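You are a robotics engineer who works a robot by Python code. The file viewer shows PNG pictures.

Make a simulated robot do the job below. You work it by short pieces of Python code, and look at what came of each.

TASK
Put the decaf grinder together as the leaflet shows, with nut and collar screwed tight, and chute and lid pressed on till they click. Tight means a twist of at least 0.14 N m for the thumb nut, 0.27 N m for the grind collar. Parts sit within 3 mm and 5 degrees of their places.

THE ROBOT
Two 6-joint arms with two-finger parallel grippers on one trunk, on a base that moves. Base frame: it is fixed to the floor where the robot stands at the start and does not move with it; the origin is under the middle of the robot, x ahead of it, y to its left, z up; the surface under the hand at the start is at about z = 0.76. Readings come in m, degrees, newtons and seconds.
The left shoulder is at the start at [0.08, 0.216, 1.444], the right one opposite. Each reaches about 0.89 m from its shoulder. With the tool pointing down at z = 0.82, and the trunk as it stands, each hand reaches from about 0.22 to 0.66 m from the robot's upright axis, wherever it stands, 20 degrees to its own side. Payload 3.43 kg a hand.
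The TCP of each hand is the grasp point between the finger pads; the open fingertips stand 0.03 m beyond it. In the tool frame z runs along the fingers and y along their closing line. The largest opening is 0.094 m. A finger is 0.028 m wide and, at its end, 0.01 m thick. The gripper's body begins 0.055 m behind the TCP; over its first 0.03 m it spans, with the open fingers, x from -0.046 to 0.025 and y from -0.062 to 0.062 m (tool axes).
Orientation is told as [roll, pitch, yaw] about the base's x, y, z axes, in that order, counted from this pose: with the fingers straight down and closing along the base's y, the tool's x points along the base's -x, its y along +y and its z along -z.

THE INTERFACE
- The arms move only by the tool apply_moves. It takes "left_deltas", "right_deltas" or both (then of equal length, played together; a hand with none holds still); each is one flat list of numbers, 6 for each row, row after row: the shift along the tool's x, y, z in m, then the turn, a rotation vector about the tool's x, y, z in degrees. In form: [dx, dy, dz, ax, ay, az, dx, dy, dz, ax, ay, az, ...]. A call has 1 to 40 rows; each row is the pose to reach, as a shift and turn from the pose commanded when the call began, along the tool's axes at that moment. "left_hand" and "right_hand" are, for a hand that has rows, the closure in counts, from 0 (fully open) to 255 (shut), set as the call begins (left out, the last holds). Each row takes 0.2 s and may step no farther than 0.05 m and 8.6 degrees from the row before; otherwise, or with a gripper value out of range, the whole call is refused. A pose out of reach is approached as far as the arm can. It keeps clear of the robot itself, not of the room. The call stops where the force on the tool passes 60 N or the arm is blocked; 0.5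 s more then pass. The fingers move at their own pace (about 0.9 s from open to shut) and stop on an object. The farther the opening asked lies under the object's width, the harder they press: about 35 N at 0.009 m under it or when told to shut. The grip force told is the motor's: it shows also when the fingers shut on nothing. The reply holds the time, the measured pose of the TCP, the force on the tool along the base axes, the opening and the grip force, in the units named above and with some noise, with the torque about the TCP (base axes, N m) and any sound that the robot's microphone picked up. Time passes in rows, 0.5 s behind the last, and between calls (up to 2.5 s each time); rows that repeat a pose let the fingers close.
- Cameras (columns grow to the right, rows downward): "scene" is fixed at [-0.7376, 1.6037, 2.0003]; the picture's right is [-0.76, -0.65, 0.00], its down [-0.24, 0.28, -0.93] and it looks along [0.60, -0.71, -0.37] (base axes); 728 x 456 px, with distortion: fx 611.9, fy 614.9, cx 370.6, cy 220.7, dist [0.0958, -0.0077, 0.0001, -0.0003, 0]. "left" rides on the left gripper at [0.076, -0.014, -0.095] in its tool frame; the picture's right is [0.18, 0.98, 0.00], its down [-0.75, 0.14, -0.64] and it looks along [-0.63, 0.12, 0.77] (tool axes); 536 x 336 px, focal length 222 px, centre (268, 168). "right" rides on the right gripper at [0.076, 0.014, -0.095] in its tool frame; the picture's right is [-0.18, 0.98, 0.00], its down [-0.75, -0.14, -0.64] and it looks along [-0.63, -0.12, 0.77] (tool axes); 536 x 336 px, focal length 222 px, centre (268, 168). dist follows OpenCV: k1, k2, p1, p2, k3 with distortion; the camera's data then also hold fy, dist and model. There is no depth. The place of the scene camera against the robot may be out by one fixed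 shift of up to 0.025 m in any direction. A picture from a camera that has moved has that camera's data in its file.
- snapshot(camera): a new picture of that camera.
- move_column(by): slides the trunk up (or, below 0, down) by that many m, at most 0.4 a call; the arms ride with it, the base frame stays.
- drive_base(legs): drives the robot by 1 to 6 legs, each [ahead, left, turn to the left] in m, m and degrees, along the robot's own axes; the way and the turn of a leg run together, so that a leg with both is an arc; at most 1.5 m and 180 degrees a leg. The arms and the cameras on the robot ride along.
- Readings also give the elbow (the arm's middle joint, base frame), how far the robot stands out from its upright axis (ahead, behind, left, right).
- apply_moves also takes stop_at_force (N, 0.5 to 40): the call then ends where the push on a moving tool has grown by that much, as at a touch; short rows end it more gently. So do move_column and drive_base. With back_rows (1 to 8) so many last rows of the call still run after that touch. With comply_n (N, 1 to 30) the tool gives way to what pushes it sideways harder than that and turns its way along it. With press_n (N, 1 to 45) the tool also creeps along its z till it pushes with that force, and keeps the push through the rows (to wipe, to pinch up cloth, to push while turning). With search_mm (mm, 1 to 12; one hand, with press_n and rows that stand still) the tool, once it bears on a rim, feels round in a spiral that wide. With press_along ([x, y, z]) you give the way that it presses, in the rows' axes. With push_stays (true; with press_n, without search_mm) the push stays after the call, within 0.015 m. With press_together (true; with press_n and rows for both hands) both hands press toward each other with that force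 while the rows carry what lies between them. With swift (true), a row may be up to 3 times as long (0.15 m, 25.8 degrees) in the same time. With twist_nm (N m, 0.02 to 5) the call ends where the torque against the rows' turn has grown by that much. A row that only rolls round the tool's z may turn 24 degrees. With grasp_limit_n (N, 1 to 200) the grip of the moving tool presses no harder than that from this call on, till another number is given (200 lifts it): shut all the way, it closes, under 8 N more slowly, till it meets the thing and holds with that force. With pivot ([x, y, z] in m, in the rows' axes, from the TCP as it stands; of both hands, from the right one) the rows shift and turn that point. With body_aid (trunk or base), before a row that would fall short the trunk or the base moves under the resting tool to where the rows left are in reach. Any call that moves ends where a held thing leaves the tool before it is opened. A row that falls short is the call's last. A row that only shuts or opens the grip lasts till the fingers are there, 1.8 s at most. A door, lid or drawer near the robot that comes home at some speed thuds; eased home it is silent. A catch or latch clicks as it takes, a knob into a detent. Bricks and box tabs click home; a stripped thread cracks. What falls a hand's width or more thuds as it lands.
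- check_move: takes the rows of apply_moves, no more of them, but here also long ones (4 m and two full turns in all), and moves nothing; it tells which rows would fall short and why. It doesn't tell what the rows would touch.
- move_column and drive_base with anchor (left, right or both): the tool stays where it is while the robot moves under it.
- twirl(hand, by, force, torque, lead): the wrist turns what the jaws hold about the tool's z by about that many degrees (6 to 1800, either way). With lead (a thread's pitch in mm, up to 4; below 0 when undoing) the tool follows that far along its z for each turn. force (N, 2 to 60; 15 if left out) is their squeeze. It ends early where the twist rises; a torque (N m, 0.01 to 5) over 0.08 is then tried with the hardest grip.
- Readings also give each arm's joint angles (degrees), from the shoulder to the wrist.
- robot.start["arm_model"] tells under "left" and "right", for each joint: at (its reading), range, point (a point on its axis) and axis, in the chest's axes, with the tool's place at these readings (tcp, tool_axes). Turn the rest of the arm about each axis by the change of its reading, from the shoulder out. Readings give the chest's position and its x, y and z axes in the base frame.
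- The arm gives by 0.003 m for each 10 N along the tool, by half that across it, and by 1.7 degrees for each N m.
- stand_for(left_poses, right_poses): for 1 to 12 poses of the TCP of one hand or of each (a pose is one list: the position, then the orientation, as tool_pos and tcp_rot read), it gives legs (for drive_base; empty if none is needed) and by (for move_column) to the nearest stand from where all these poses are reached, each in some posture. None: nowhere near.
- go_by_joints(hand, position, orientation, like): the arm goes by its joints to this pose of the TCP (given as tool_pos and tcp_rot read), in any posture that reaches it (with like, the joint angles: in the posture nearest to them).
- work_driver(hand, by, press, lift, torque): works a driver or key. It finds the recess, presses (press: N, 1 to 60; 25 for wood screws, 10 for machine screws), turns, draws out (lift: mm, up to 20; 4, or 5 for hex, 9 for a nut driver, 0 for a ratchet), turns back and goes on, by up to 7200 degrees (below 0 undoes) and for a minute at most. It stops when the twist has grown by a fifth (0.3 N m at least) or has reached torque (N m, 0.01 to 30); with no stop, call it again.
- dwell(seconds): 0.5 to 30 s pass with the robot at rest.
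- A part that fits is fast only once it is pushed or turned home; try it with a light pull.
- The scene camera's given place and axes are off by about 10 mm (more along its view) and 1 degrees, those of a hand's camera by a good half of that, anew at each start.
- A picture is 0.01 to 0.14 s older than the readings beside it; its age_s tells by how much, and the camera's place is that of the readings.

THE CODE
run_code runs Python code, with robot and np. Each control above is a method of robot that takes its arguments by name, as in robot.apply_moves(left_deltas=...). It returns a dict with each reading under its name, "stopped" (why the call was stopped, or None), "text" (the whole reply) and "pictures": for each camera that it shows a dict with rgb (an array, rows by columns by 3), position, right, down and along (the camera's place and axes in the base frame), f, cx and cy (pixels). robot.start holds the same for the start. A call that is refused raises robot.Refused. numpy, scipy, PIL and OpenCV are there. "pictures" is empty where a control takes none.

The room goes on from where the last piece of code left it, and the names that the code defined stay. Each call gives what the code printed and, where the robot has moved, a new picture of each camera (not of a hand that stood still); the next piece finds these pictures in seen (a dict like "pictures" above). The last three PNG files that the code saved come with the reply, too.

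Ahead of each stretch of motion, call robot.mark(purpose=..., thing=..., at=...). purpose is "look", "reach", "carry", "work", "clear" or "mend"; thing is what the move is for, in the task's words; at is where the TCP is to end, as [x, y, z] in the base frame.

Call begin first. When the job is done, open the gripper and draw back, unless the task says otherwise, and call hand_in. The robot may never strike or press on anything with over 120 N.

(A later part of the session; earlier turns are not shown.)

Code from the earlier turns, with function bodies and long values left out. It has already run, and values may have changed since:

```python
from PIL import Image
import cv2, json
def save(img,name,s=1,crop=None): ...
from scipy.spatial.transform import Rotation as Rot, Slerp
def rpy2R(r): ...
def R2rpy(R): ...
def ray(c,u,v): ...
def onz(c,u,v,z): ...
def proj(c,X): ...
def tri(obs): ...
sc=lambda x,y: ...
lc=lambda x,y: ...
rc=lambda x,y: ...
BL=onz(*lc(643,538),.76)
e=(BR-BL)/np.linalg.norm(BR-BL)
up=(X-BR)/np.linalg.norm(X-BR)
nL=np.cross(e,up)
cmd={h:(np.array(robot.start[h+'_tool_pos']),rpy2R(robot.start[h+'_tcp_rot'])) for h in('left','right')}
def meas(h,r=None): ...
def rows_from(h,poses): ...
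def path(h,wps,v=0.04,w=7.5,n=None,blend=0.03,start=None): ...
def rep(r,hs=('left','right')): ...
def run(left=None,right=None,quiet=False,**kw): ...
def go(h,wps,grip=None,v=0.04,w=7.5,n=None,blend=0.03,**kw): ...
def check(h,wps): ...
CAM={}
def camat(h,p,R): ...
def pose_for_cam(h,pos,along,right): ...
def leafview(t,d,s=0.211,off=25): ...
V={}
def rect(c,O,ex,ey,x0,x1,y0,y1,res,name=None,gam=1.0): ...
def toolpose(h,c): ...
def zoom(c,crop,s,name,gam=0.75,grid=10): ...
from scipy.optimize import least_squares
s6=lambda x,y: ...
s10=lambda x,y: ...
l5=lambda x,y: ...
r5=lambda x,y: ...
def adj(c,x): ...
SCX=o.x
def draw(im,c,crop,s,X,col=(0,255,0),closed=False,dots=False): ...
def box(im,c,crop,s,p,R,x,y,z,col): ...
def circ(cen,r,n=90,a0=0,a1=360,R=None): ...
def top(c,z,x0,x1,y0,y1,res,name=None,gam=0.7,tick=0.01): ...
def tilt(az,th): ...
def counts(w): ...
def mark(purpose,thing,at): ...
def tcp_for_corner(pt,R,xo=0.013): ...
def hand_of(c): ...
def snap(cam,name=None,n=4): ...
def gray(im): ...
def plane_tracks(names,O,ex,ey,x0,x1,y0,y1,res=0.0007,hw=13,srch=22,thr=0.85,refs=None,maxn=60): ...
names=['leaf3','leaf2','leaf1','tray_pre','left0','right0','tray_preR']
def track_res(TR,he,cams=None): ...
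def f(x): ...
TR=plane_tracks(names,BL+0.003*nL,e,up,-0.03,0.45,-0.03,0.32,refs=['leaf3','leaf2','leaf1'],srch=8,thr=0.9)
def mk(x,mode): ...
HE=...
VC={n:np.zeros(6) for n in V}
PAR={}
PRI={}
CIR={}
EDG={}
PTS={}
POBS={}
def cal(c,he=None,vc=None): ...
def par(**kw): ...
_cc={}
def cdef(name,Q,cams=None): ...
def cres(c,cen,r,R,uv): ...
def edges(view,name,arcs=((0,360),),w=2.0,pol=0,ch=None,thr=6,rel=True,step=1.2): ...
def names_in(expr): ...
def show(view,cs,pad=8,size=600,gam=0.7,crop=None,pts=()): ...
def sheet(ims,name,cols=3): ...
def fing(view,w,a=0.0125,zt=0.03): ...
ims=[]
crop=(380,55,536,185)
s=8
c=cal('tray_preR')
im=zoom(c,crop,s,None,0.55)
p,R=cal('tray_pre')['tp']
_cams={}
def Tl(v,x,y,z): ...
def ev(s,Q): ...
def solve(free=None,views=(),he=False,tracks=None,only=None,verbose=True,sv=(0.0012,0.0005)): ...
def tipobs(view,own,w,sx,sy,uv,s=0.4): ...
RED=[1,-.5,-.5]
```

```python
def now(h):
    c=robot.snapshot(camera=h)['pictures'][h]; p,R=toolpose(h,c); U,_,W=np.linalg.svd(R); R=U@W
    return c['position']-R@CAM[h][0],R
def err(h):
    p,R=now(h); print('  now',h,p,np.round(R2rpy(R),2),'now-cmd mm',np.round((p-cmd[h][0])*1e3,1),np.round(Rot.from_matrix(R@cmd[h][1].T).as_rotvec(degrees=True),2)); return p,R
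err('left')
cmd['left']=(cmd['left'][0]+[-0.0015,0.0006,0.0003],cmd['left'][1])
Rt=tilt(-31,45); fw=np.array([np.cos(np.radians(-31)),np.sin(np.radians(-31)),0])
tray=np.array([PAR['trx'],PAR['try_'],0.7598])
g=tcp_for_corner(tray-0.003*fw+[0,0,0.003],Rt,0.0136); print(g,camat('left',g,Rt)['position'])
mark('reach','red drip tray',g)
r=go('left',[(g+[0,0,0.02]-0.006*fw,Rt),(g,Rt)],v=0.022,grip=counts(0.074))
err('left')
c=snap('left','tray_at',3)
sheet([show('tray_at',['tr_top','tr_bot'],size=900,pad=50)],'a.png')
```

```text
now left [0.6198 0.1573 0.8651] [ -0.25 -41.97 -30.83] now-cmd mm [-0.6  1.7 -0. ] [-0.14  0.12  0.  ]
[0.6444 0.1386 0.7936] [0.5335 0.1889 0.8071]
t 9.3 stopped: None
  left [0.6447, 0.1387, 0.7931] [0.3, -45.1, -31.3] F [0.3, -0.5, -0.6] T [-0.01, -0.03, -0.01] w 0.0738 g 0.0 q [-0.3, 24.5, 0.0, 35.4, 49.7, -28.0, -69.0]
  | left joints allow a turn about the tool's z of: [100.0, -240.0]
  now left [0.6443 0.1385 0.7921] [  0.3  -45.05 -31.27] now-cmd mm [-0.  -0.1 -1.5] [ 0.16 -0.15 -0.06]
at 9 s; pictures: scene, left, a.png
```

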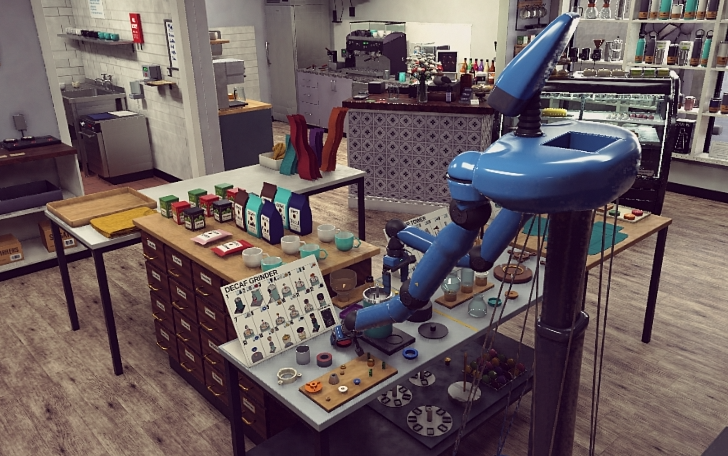

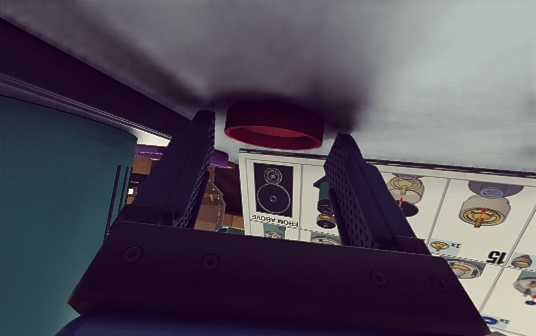

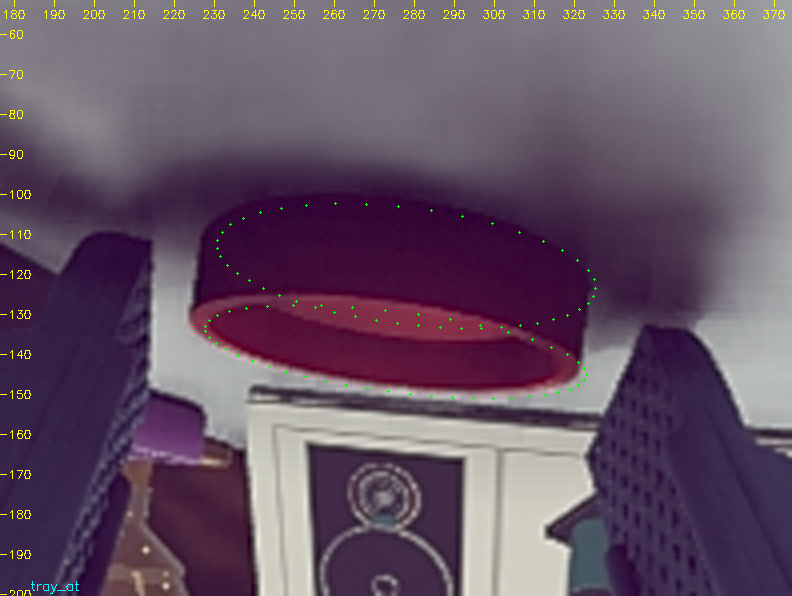

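```python
def grip(h,cnt,lim=None,n=1,**kw):
    if lim is not None: kw['grasp_limit_n']=lim
    kw[h+'_hand']=int(cnt)
    return run(**{h:[cmd[h]]*n},**kw)
r=grip('left',255,15)
err('left')
c=snap('left','tray_held',4)
sheet([show('tray_held',['tr_top','tr_bot'],size=900,pad=50)],'a.png')
```

```text
t 11.0 stopped: None
  left [0.6445, 0.1383, 0.7929] [0.4, -45.1, -31.2] F [-0.7, -0.2, 0.8] T [-0.03, 0.01, -0.01] w 0.0577 g 13.5 q [-0.4, 24.5, 0.0, 35.2, 49.9, -27.9, -69.1]
  | left joints allow a turn about the tool's z of: [100.0, -240.0]
  now left [0.6442 0.138  0.7919] [  0.37 -45.08 -31.3 ] now-cmd mm [-0.2 -0.6 -1.7] [ 0.18 -0.21 -0.04]
at 11 s; pictures: scene, left, a.png
```

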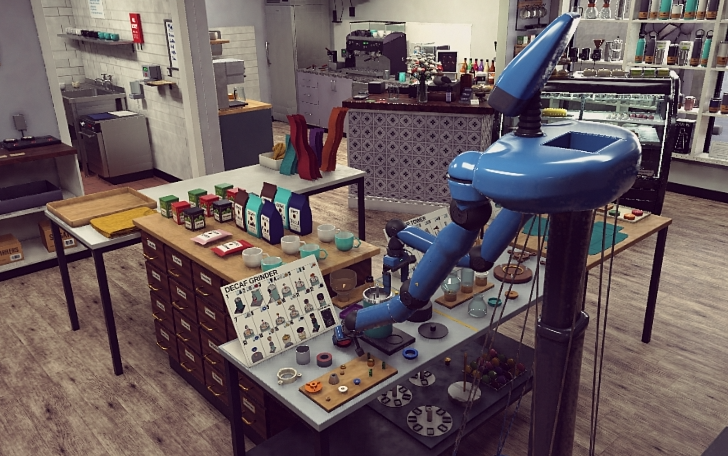

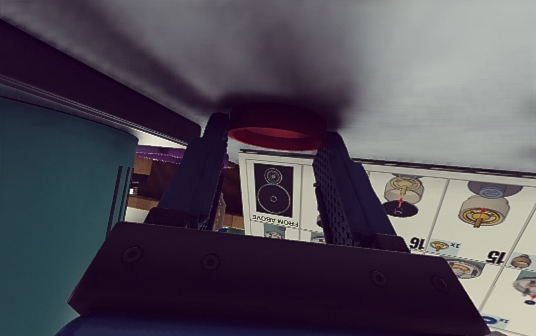

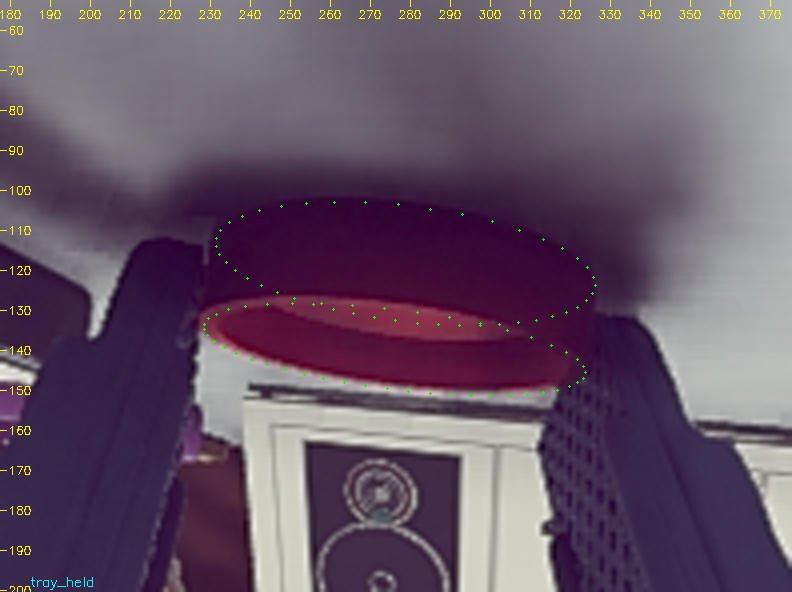

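```python
pg,Rg=now('left'); off=Rg.T@(tray-pg); print(off)
def hold_at(X,R,off): return (np.array(X)-R@off,R)
Rp=tilt(-22,45)
seat=np.array([0.503,0.0175,0.784])
mark('carry','red drip tray',hold_at(seat,Rp,off)[0])
r=go('left',[hold_at([0.652,0.137,0.80],Rt,off),hold_at([0.56,0.135,0.82],Rt,off),hold_at([0.492,0.07,0.812],Rp,off),hold_at([0.497,0.02,0.80],Rp,off)],v=0.035)
err('left')
c=snap('left','tray_hov',4);c=snap('right','tray_hovR',4)
zoom(V['tray_hov'],(150,40,400,190),5,'a.png',0.55);zoom(V['tray_hovR'],(250,0,380,100),9,'b.png',0.6);
```

```text
[0.0125 0.0005 0.0329]
t 14.0 stopped: None
  left [0.4845, 0.0244, 0.8303] [0.1, -44.8, -22.3] F [-0.4, 0.7, 0.0] T [0.04, -0.03, 0.0] w 0.0577 g 13.8 q [-26.8, -5.8, 0.0, 83.5, -6.2, -33.1, 8.3]
  | left joints allow a turn about the tool's z of: [180.0, -160.0]
  now left [0.4843 0.0259 0.8301] [  0.25 -44.9  -22.43] now-cmd mm [ 0.9  1.  -2. ] [ 0.2   0.03 -0.25]
at 14 s; pictures: scene, left, a.png, b.png
```

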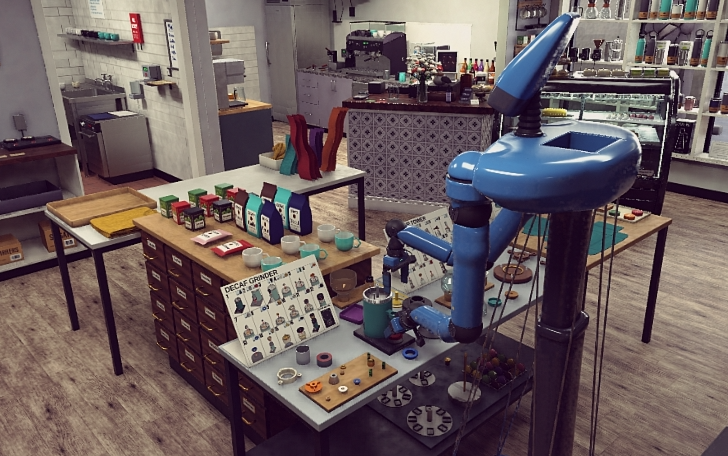

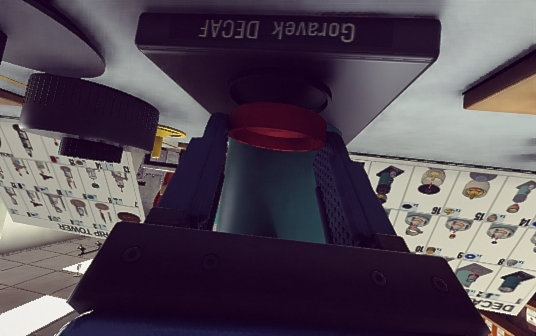

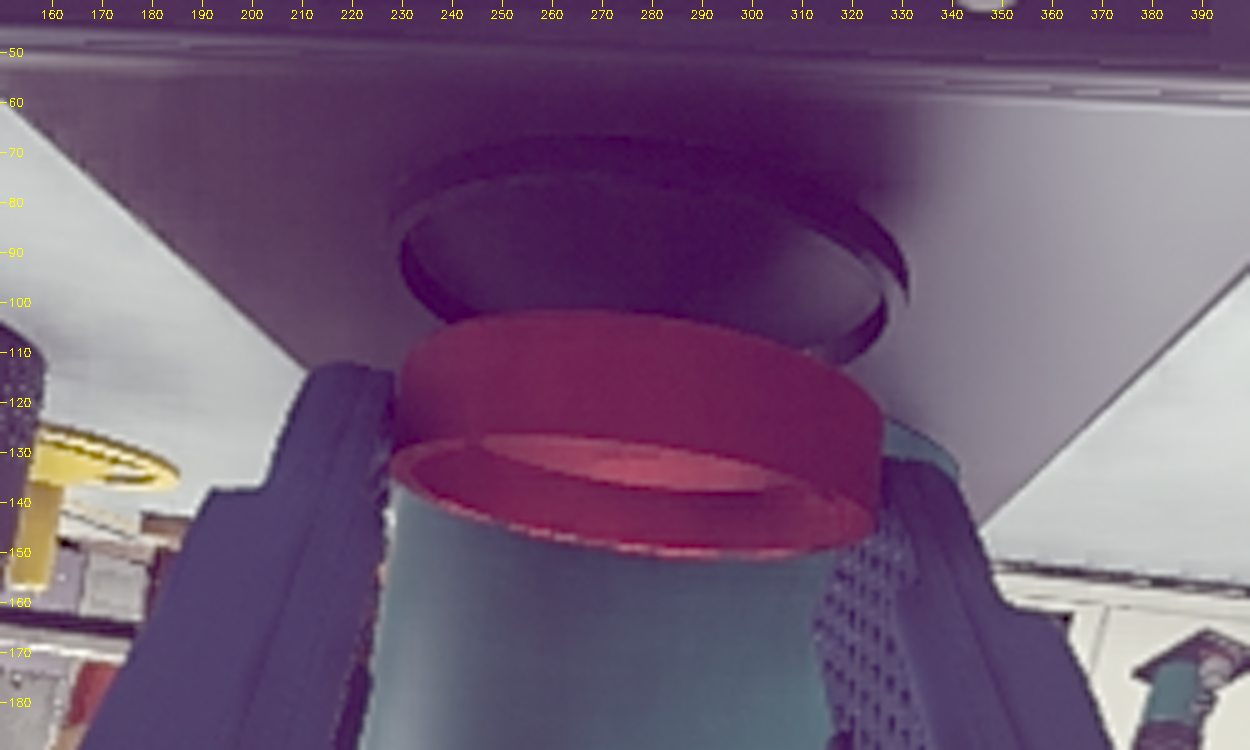

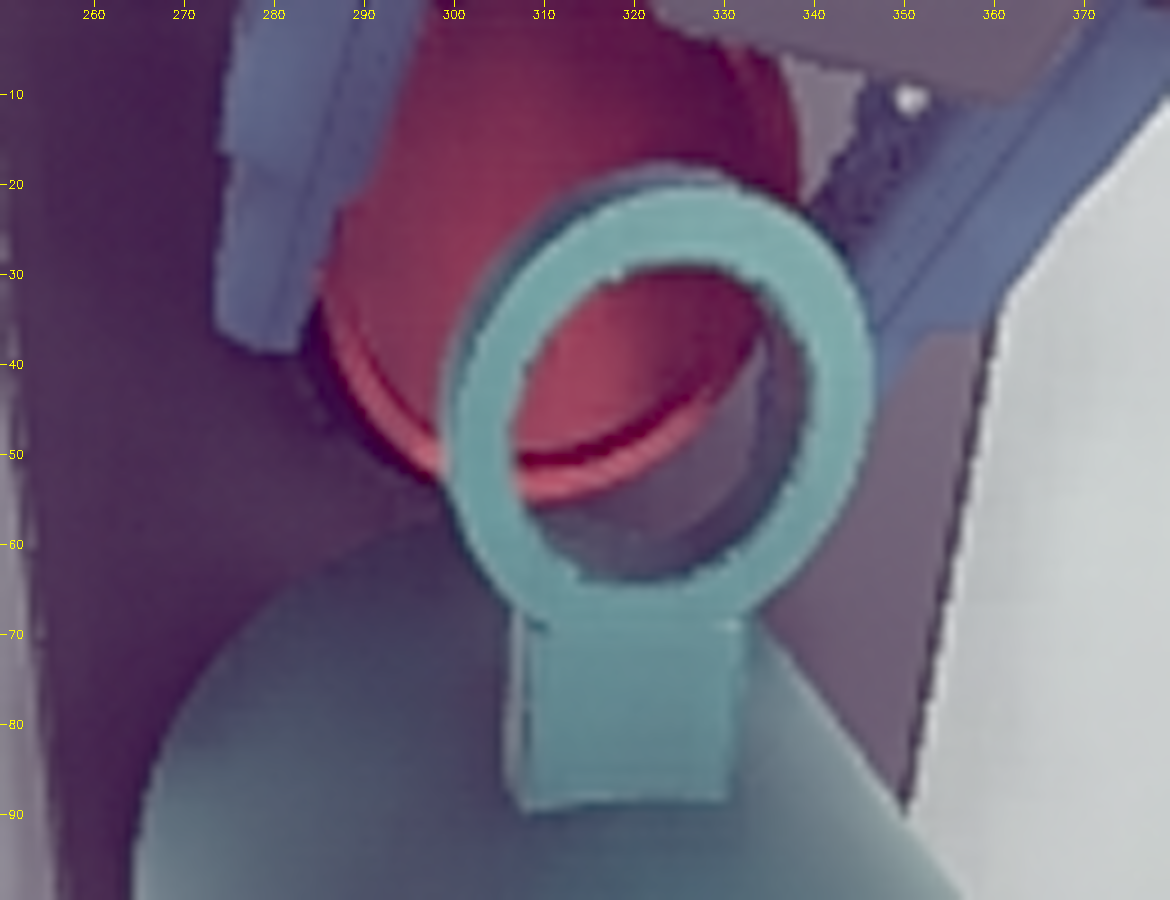

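```python
def leaf_tracks(new,ref=('leaf3','leaf2','leaf1','tray_pre'),srch=12):
    return plane_tracks(list(ref)+list(new),BL+0.003*nL,e,up,-0.03,0.45,-0.03,0.32,refs=['leaf3','leaf2','leaf1'],srch=srch,thr=0.9)
names=['leaf3','leaf2','leaf1','tray_pre','left0','right0','tray_preR','tray_at','tray_hov','tray_hovR']
TR=leaf_tracks(names[4:]);print({n:sum(any(o[0]==n for o in t) for t in TR) for n in names})
p,R=cal('tray_hov')['tp'];X=p+R@off
par(hx=X[0],hy=X[1],hz=X[2],sex=0.503,sey=0.017,sez=0.782,seh=(0.0035,0.002),ser=0.030,sew=(0.002,0.001),tex=0.503,tey=0.017)
CIR.update(h_top=('hx,hy,hz+trh,trr',),h_bot=('hx,hy,hz,trr',),seat=('sex,sey,sez+seh,ser',),seat_b=('sex,sey,sez,ser',),seat_ob=('sex,sey,sez,ser+sew',),seat_o=('sex,sey,sez+seh,ser+sew',))
solve('zzz',views=['tray_at','tray_hov','tray_hovR'],tracks=TR)
sheet([show('tray_hov',['h_top','h_bot','seat','seat_ob'],size=900,gam=0.5),show('tray_hovR',['h_top','seat'],size=600),show('right0',['seat','seat_b'],size=600,gam=0.5)],'a.png',2)
```

```text
{'leaf3': 91, 'leaf2': 126, 'leaf1': 87, 'tray_pre': 82, 'left0': 37, 'right0': 61, 'tray_preR': 61, 'tray_at': 25, 'tray_hov': 81, 'tray_hovR': 63}

rms px: 
 vc tray_at [-0.14 -0.13  0.57  2.2   0.53 -0.18]
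 vc tray_hov [-0.5   1.65 -0.28  0.51  0.24 -0.44]
 vc tray_hovR [-0.16 -0.24 -0.39  0.3  -0.08 -0.03]
at 14 s; pictures: a.png
```

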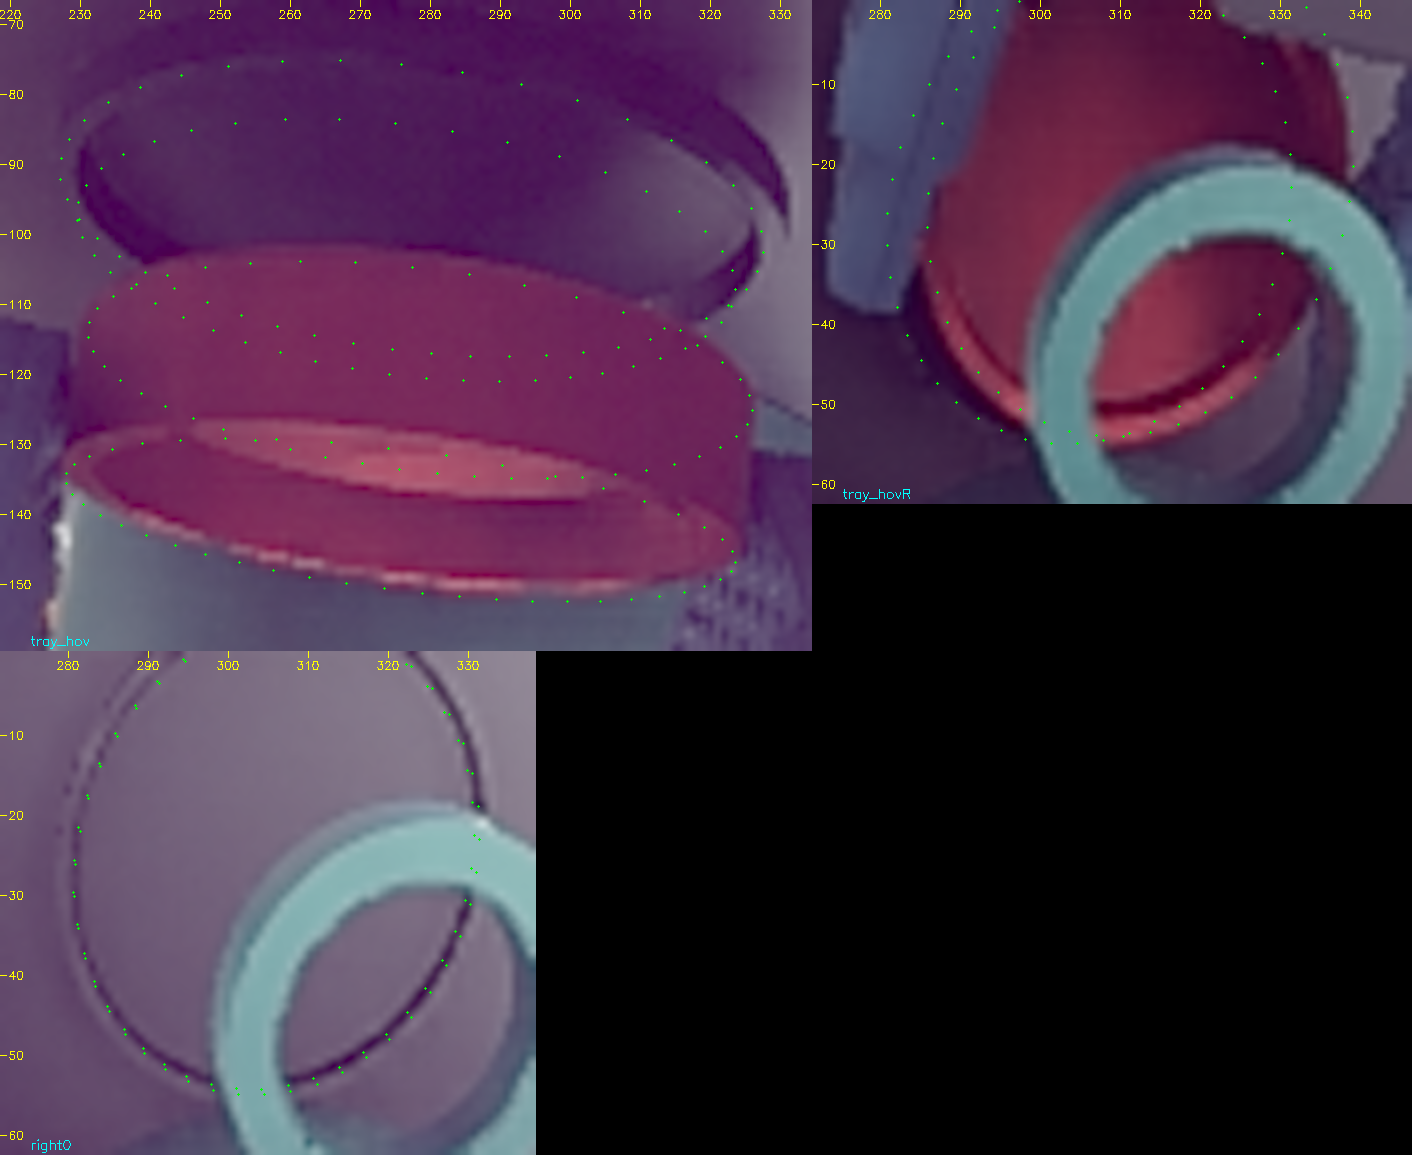

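```python
z5=lambda x,y:(150+x/5-.5,40+y/5-.5)
EDG[('tray_hov','seat_ob')]=np.array([z5(*q) for q in[(420,167),(500,142),(600,134),(700,146),(800,180),(870,226),(903,268)]])
EDG[('tray_hov','seat')]=np.array([z5(*q) for q in[(399,258),(412,295),(440,320),(890,305),(878,335),(850,360)]])
edges('right0','seat',[(-170,-100),(60,175)],1.5,1,thr=2)
for it,w in enumerate((3,1.5)):
    edges('tray_hov','h_bot',[(-65,65)],w,-1,RED,thr=3);edges('tray_hov','h_top',[(120,240)],w,-1,RED);edges('tray_hovR','h_top',[(150,180),(200,225),(-100,-75)],w,-1,RED)
    edges('tray_at','tr_top',[(110,250)],w,1); edges('tray_at','tr_bot',[(-60,60)],w,1,thr=2)
    solve('hx hy hz se',verbose=False)
    edges('tray_hov','seat_ob',[(-65,75)],1.5,1,thr=1.2)
solve(views=names,he=True,tracks=TR,verbose=2)
sheet([show('tray_hov',['h_top','h_bot','seat','seat_ob'],size=900,gam=0.5),show('tray_hovR',['h_top','seat'],size=600),show('right0',['seat','seat_b'],size=600,gam=0.5),show('tray_at',['tr_top','tr_bot'],size=700)],'a.png',2)
```

```text
fa=13.6(0.1)  fo=0.6(0.2)  fz=29.5(0.5)  hx=497.6(0.5)  hy=20.6(0.3)  hz=797.6(0.6)  seh=3.8(0.2)  ser=30.9(0.1)  sew=2.2(0.2)  sex=501.8(0.5)  sey=17.5(0.3)  sez=779.0(0.6)  trh=12.8(0.1)  trr=28.9(0.1)  trx=656.6(0.6)  try_=130.8(0.3)  zT=759.4(0.5)
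rms px: tray_pre/tr_top:0.09 tray_pre/tr_bot:0.17 left0/tr_top:0.11 left0/tr_bot:0.11 right0/tr_bot:0.10 right0/tr_top:0.16 tray_hov/seat_ob:0.26 tray_hov/seat:0.32 right0/seat:0.27 tray_hov/h_bot:0.22 tray_hov/h_top:0.25 tray_hovR/h_top:0.30 tray_at/tr_top:0.19 tray_at/tr_bot:0.20 leaf3/tipleaf31-1:0.09 leaf3/tipleaf3-1-1:0.06 leaf3/tipleaf311:0.51 leaf3/tipleaf3-11:0.35 right0/tipright01-1:0.17 right0/tipright0-1-1:0.16 right0/tipright011:0.19 right0/tipright0-11:0.98 tray_preR/tiptray_pre11:0.30 tray_preR/tiptray_pre-11:0.31
HE {'left': array([ 0.0053, -0.0086,  0.0037,  0.0014, -0.003 ,  0.005 ]), 'right': array([ 0.0028, -0.006 ,  0.0078,  0.0051, -0.0006, -0.0022])} sd [0.001  0.0014 0.001  0.0003 0.0002 0.0006 0.0013 0.0017 0.0012 0.0004 0.0003 0.0007]
 vc leaf3 [-0.02 -0.16 -1.69 -0.51  0.47  0.  ]
 vc leaf2 [-0.23 -0.92 -0.4  -0.29 -0.66 -0.22]
 vc leaf1 [-0.15  1.39  0.3   0.19  0.19 -0.59]
 vc tray_pre [ 0.55 -1.28  0.3  -1.27 -0.09  0.35]
 vc left0 [ 1.14 -0.39 -0.46  0.02  0.16  0.05]
 vc right0 [-0.09 -0.42  0.57  0.18 -0.26 -0.23]
 vc tray_preR [-0.09 -0.03  0.06 -0.05 -0.12  0.31]
 vc tray_at [-0.93  0.59 -0.2   1.52  0.89  0.28]
 vc tray_hov [ 0.23  1.54  1.49  0.39 -0.52  0.09]
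 vc tray_hovR [-0.23  0.23 -0.9  -0.15  0.03  0.07]
at 14 s; pictures: a.png
```

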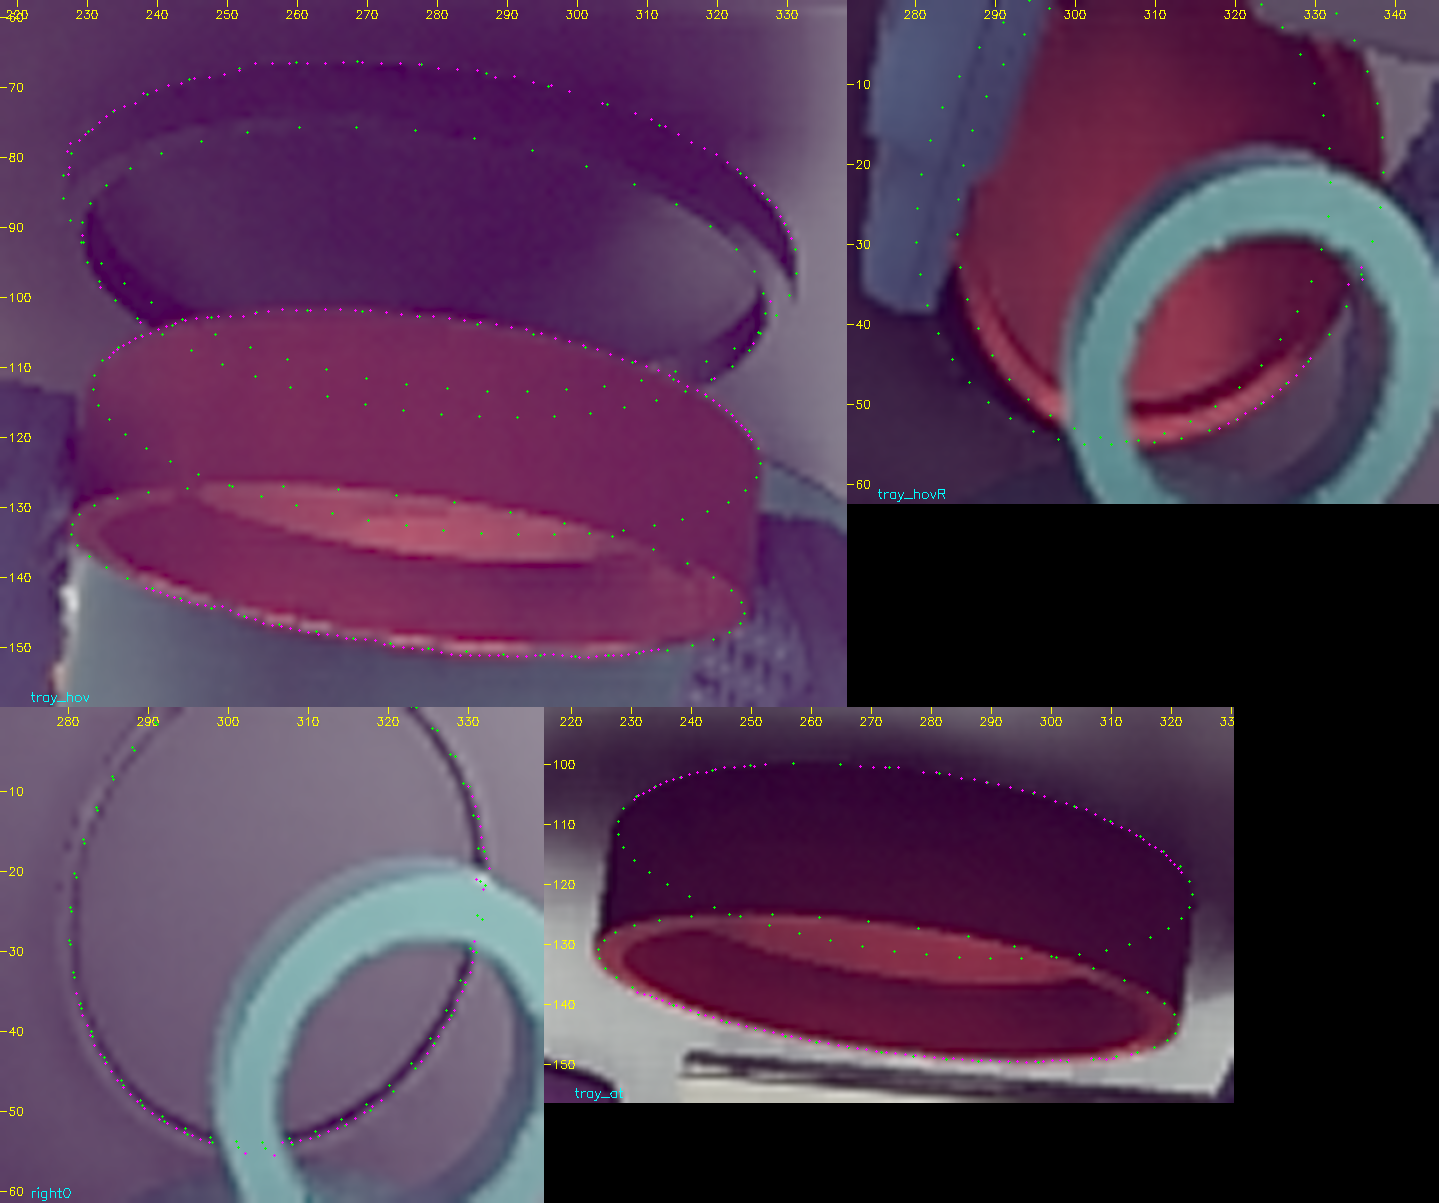

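```python
def shift(h,d): return (cmd[h][0]+np.array(d),cmd[h][1])
d=np.array([PAR['sex']-PAR['hx'],PAR['sey']-PAR['hy'],PAR['sez']-PAR['hz']]);print(d)
p0,Rc=cmd['left']
r=go('left',[(p0+[d[0],d[1],-0.008],Rc),(p0+d+[0,0,0.0005],Rc)],v=0.005,blend=0.002,stop_at_force=3)
err('left')
c=snap('left','tray_dn',4);c=snap('right','tray_dnR',4)
sheet([show('tray_dn',['seat','seat_ob'],size=900,gam=0.5,pad=25),show('tray_dnR',['seat'],size=600)],'a.png',2)
```

```text
[ 0.0043 -0.0032 -0.0186]
t 15.9 stopped: stopped in row 6 (left hand): the force on the tool changed by as much as was asked; the commanded pose now lies on the row's line, as far along as the tool got
  left [0.4889, 0.022, 0.8147] [0.1, -44.8, -22.2] F [0.3, 0.3, 1.4] T [-0.03, -0.03, -0.02] w 0.0577 g 14.2 q [-27.0, -4.1, 0.0, 78.9, -6.8, -30.2, 9.2]
  | left joints allow a turn about the tool's z of: [180.0, -160.0] | stopped in row 6 (left hand): the force on the tool changed by as much as was asked; the commanded pose now lies on the row's line, as far along as the tool got
  now left [0.4898 0.0208 0.8141] [  0.09 -44.87 -22.2 ] now-cmd mm [ 0.9 -1.2 -0.6] [-0.03 -0.07 -0.01]
at 16 s; pictures: scene, left, a.png
```

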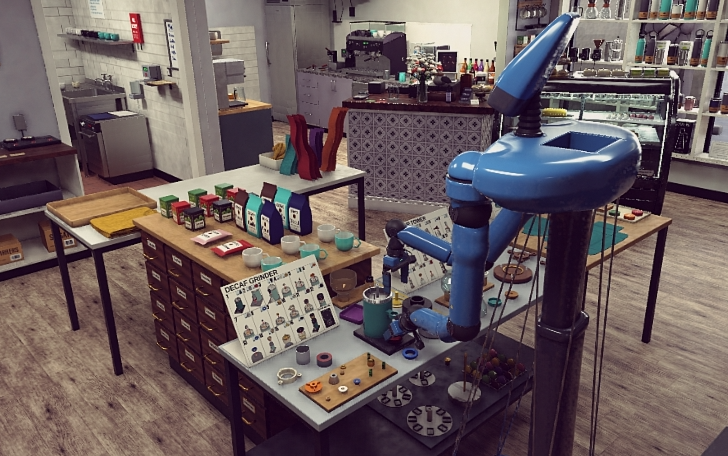

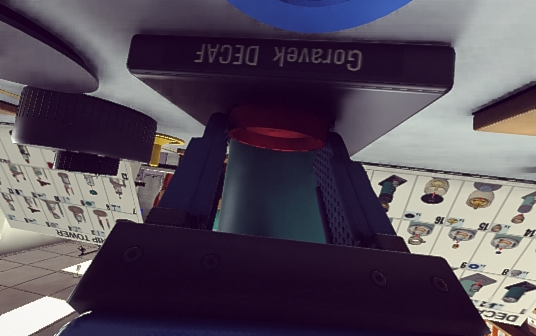

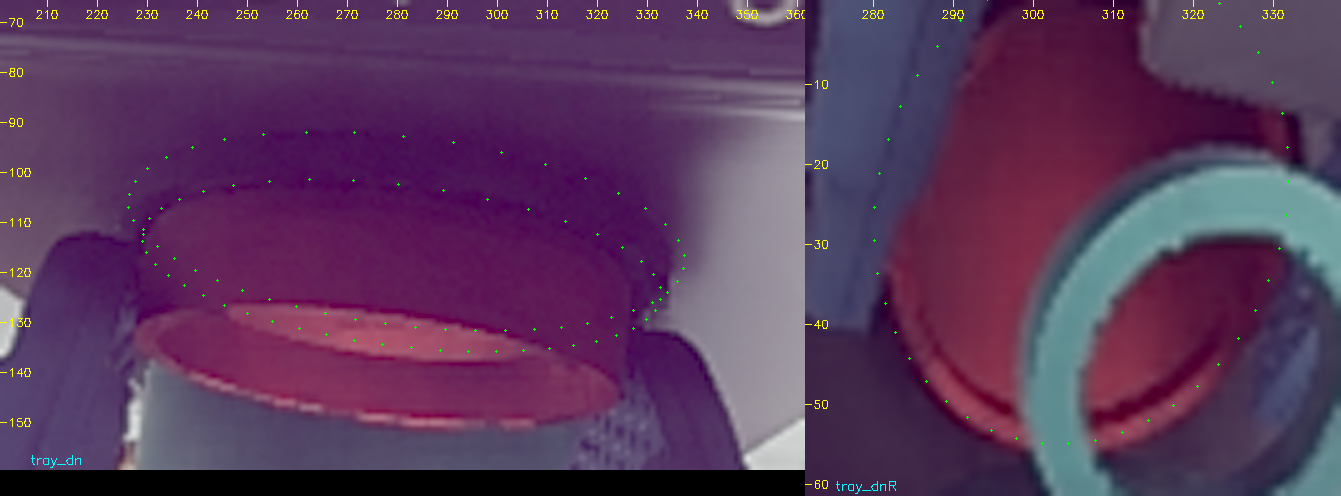

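```python
T2=leaf_tracks(['tray_dn','tray_dnR','right0'])
p,R=cal('tray_dn')['tp'];X=p+R@off
par(gx=X[0],gy=X[1],gz=X[2])
CIR.update(g_top=('gx,gy,gz+trh,trr',),g_bot=('gx,gy,gz,trr',))
for w in(3,1.5):
    edges('tray_dn','g_top',[(120,240)],w,-1,RED);edges('tray_dnR','g_top',[(150,180),(205,225),(-100,-75),(100,140)],w,-1,RED)
    edges('tray_dn','seat_ob',[(-65,75)],w,1,thr=1.0)
    solve('gx gy gz',views=['tray_dn','tray_dnR'],tracks=T2,verbose=w<2)
print(cal('tray_dn')['tp'][0]-cal('tray_hov')['tp'][0])
sheet([show('tray_dn',['g_top','g_bot','seat_ob'],size=1200,gam=0.4,pad=25),show('tray_dnR',['g_top'],size=600)],'a.png',2)
```

```text
gx=502.8(0.3)  gy=16.9(0.3)  gz=781.9(0.1)
rms px: 
 vc tray_dn [ 1.31 -0.21  0.14  0.39  1.1   0.12]
 vc tray_dnR [-0.27 -0.06  0.27  0.34 -0.07 -0.1 ]
[ 0.0056 -0.0035 -0.0158]
at 16 s; pictures: a.png
```

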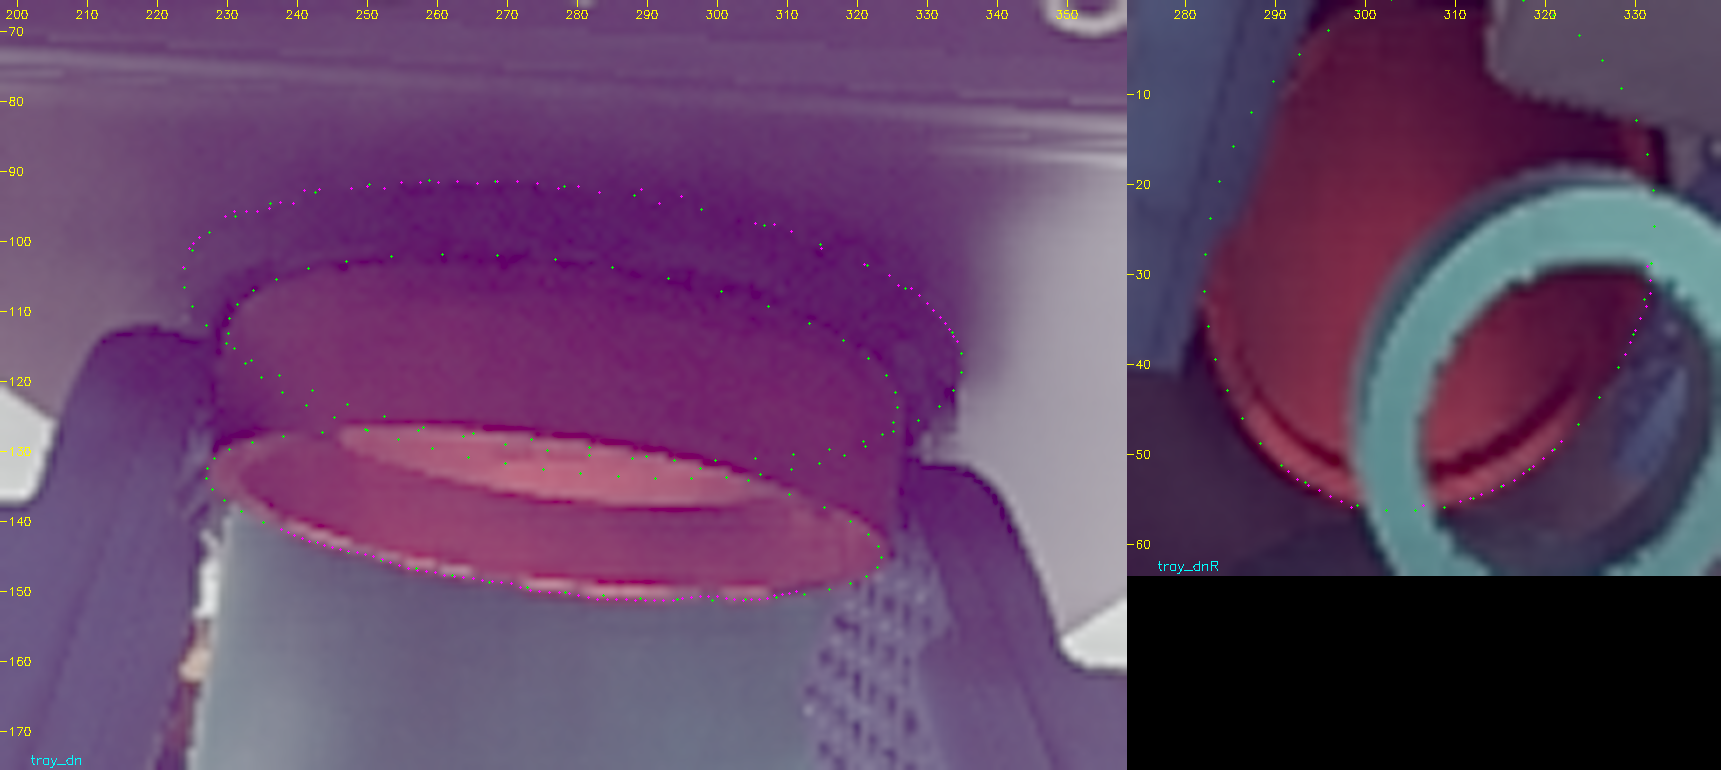

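```python
PAR.update(cpx=0.7365,cpy=0.2245)
for w in(3,1.5):
    edges('right0','cp_bot',[(-50,50)],w,1,thr=2);edges('right0','cp_top',[(120,240)],w,1);edges('leaf3','cp_top',[(120,240)],w+1,1)
    solve('cp',verbose=w<2)
sheet([show('right0',['cp_top','cp_bot'],size=450),show('leaf3',['cp_top'],size=600),show('tray_pre',['cp_top','cp_bot'],size=450)],'a.png')
Rc_=tilt(-12,45); fw=np.array([np.cos(np.radians(-12)),np.sin(np.radians(-12)),0])
cup=np.array([PAR['cpx'],PAR['cpy'],PAR['zT']])
g=tcp_for_corner(cup-0.003*fw+[0,0,0.022],Rc_,0.0136); print(g,camat('left',g,Rc_)['position'])
r=check('left',[(g-0.05*fw+[0,0,0.04],Rc_),(g,Rc_)])
Rch=tilt(-5,45)
for th in(30,45,55):
    Rch=tilt(-5,th);gch=tcp_for_corner([0.89,-0.289,0.80],Rch)
    print(th,robot.stand_for(right_poses=[[*map(float,gch),*map(float,R2rpy(Rch))]])['text'])
```

```text
cpx=735.1(0.2)  cpy=222.9(0.1)  cpr=23.2(0.2)  cph=52.6(0.2)
rms px: 
[0.7208 0.226  0.8123] [0.5996 0.2374 0.8257]
left hand would fall short: row 2 (row 2: the arm is stretched; short by 0.014 m and 0.0 degrees; the last pose is in reach with the trunk moved by -0.1 m; with body_aid the robot looks for a place from which the rows are in reach)
30 legs: [[0.0, -0.15, 0.0], [0.0, 0.0, 60.0]]
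by: -0.4
45 legs: [[0.0, -0.075, 0.0], [0.0, 0.0, 30.0]]
by: -0.4
55 legs: [[0.0, 0.0, 30.0]]
by: -0.4
at 16 s; pictures: scene, a.png
```

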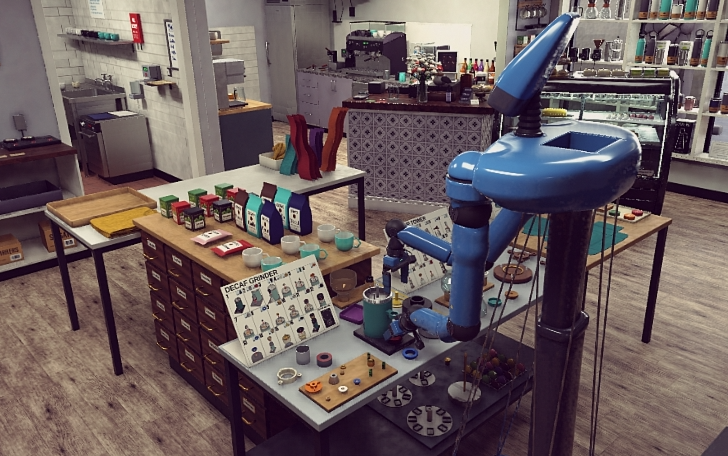

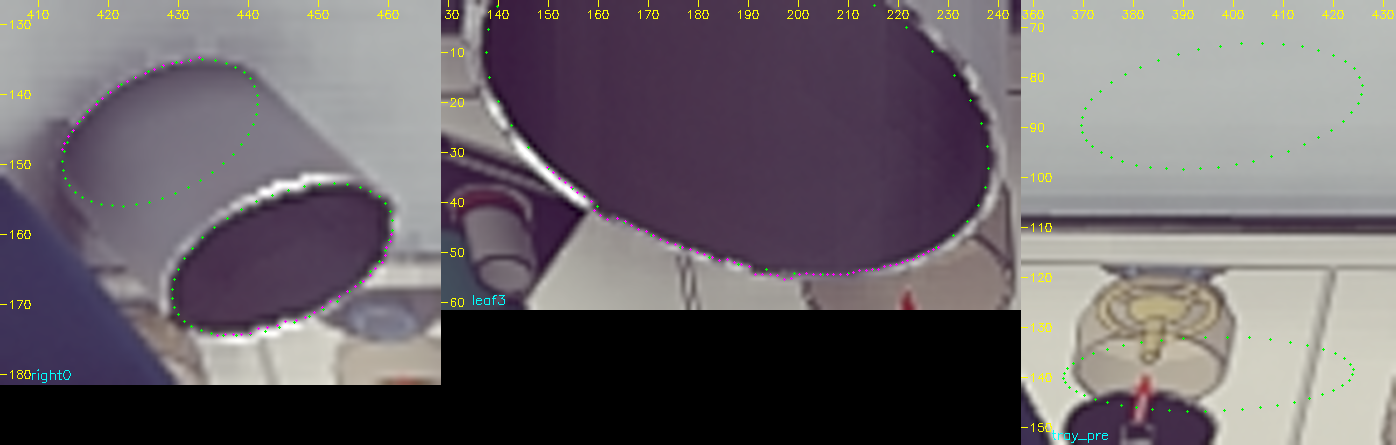

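```python
c=snap('scene','scene4',6)
crop=(265,300,430,420)
sheet([zoom(V['scene3'],crop,5,None),zoom(V['scene4'],crop,5,None)],'a.png',2)
a=zoom(V['tray_dnR'],(336,0,536,220),4,None);b=zoom(V['tray_pre'],(436,0,536,160),5,None);sheet([a,b],'b.png',2)
```

```text
at 16 s; pictures: a.png, b.png
```

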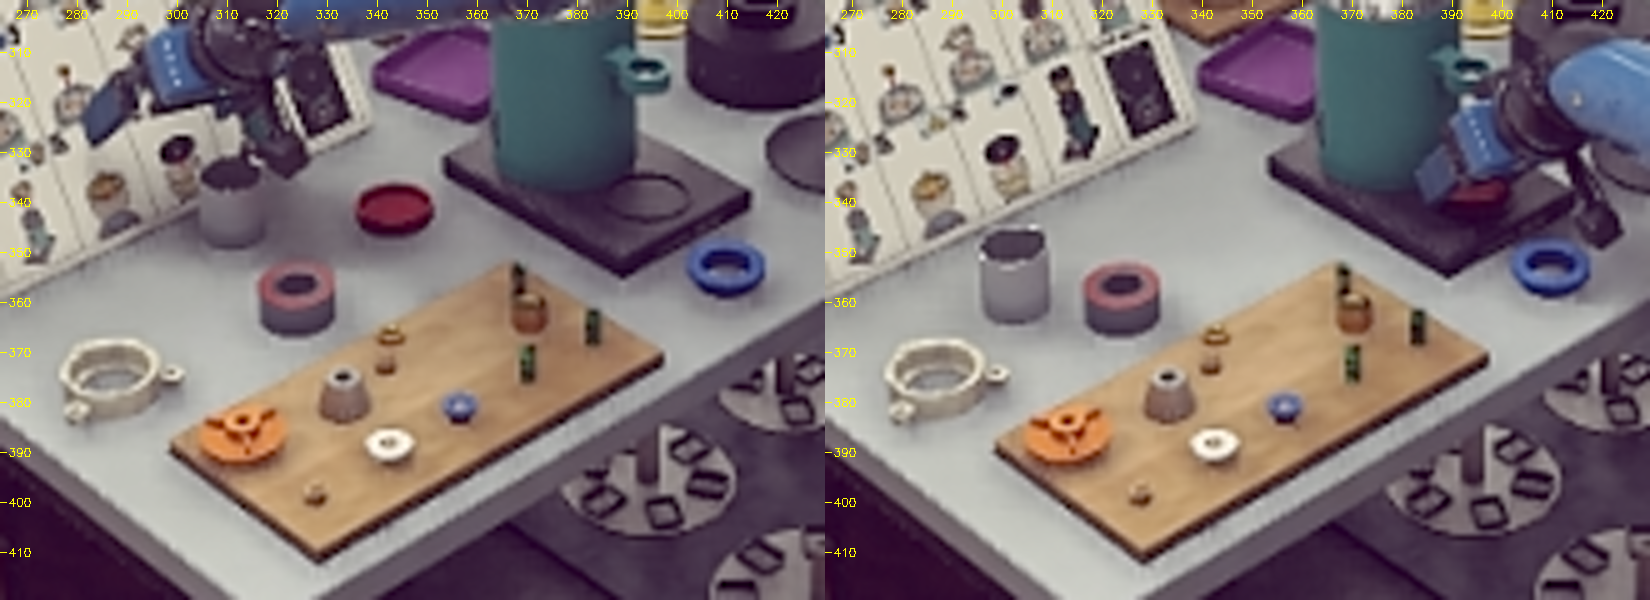

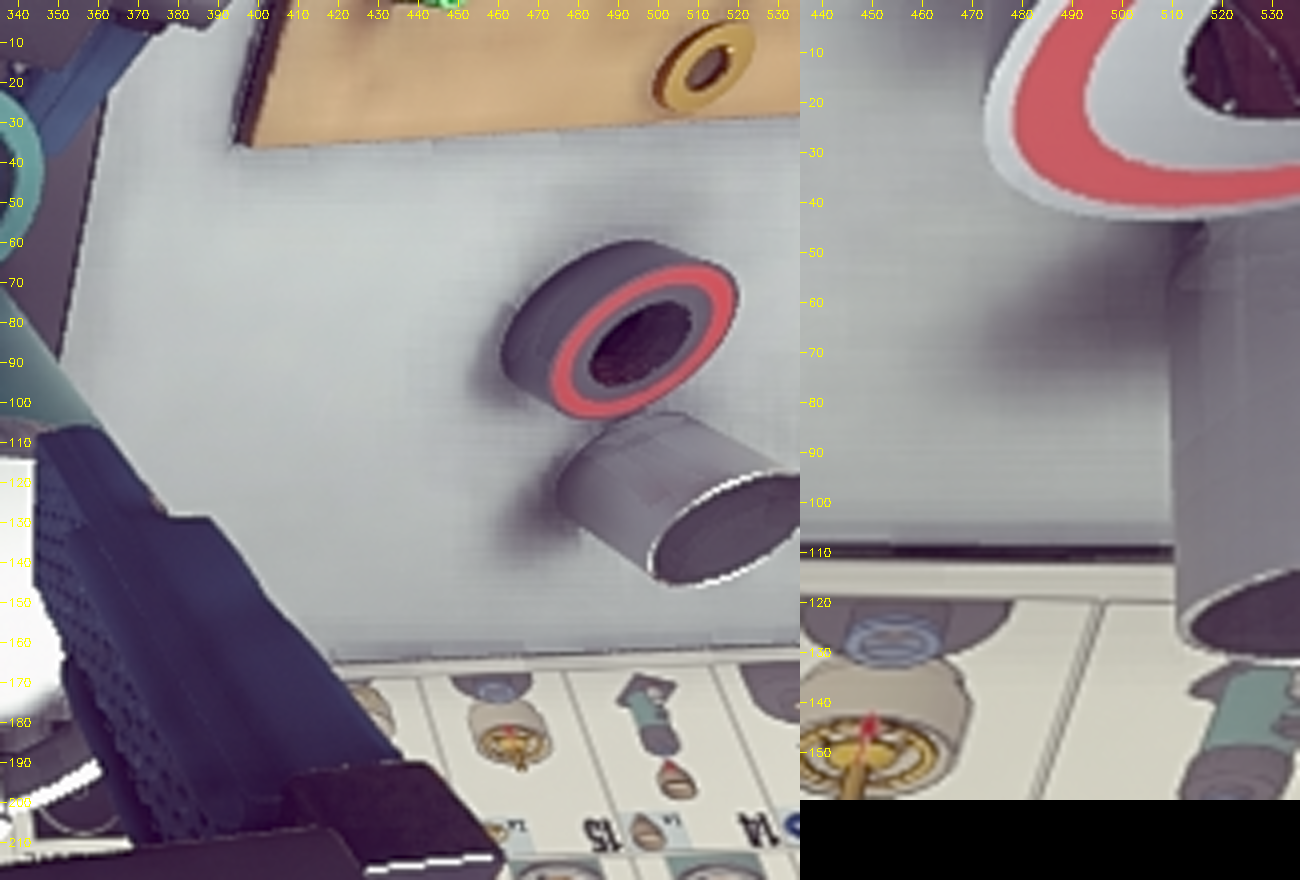

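```python
X=onz(cal('tray_dnR'),336+735/4,527/4,0.812);print(X)
par(cqx=X[0],cqy=X[1]);CIR.update(cq_top=('cqx,cqy,zT+cph,cpr',),cq_bot=('cqx,cqy,zT,cpr',))
PAR['cpr']=0.024
for w in(3,1.5):
    edges('tray_dnR','cq_bot',[(-60,60)],w,0,thr=2);edges('tray_dnR','cq_top',[(100,260)],w,1);edges('tray_pre','cq_top',[(100,260)],w+1,1)
    solve('cq cp',verbose=w<2)
sheet([show('tray_dnR',['cq_top','cq_bot'],size=550),show('tray_pre',['cq_top','cq_bot'],size=550)],'a.png')
cup=np.array([PAR['cqx'],PAR['cqy'],PAR['zT']])
for az in(-10,0,10,20):
    Rc_=tilt(az,45); fw=np.array([np.cos(np.radians(az)),np.sin(np.radians(az)),0])
    g=tcp_for_corner(cup-0.003*fw+[0,0,0.028],Rc_,0.0136); print(az,g,camat('left',g,Rc_)['position'])
    r=robot.check_move(left_deltas=rows_from('left',[(g-0.05*fw+[0,0,0.04],Rc_),(g,Rc_)]));print(r['text'])
for n,uv,z in(('cone',(202,81),.795),('sweeper',(254.5,106),.785),('brass',(148,86.5),.782),('ringburr',(160,137),.785)): print(n,onz(cal('left0'),*uv,z))
```

```text
[0.6896 0.312  0.812 ]
cpx=735.3(0.2)  cpy=222.9(0.1)  cpr=23.3(0.1)  cph=52.4(0.1)  cqx=690.9(0.2)  cqy=310.2(0.2)
rms px: tray_dnR/cq_bot:0.52 tray_pre/cq_top:0.55
-10 [0.6766 0.3127 0.8183] [0.5551 0.3199 0.8317]
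every row is in reach
0 [0.6764 0.3102 0.8183] [0.5554 0.2962 0.8317]
every row is in reach
10 [0.6766 0.3076 0.8183] [0.5599 0.2729 0.8317]
every row is in reach
20 [0.6772 0.3052 0.8183] [0.5684 0.2507 0.8317]
every row is in reach
cone [0.5101 0.3426 0.795 ]
sweeper [0.5366 0.4153 0.785 ]
brass [0.5367 0.2654 0.782 ]
ringburr [0.6174 0.2725 0.785 ]
at 16 s; pictures: scene, a.png
```

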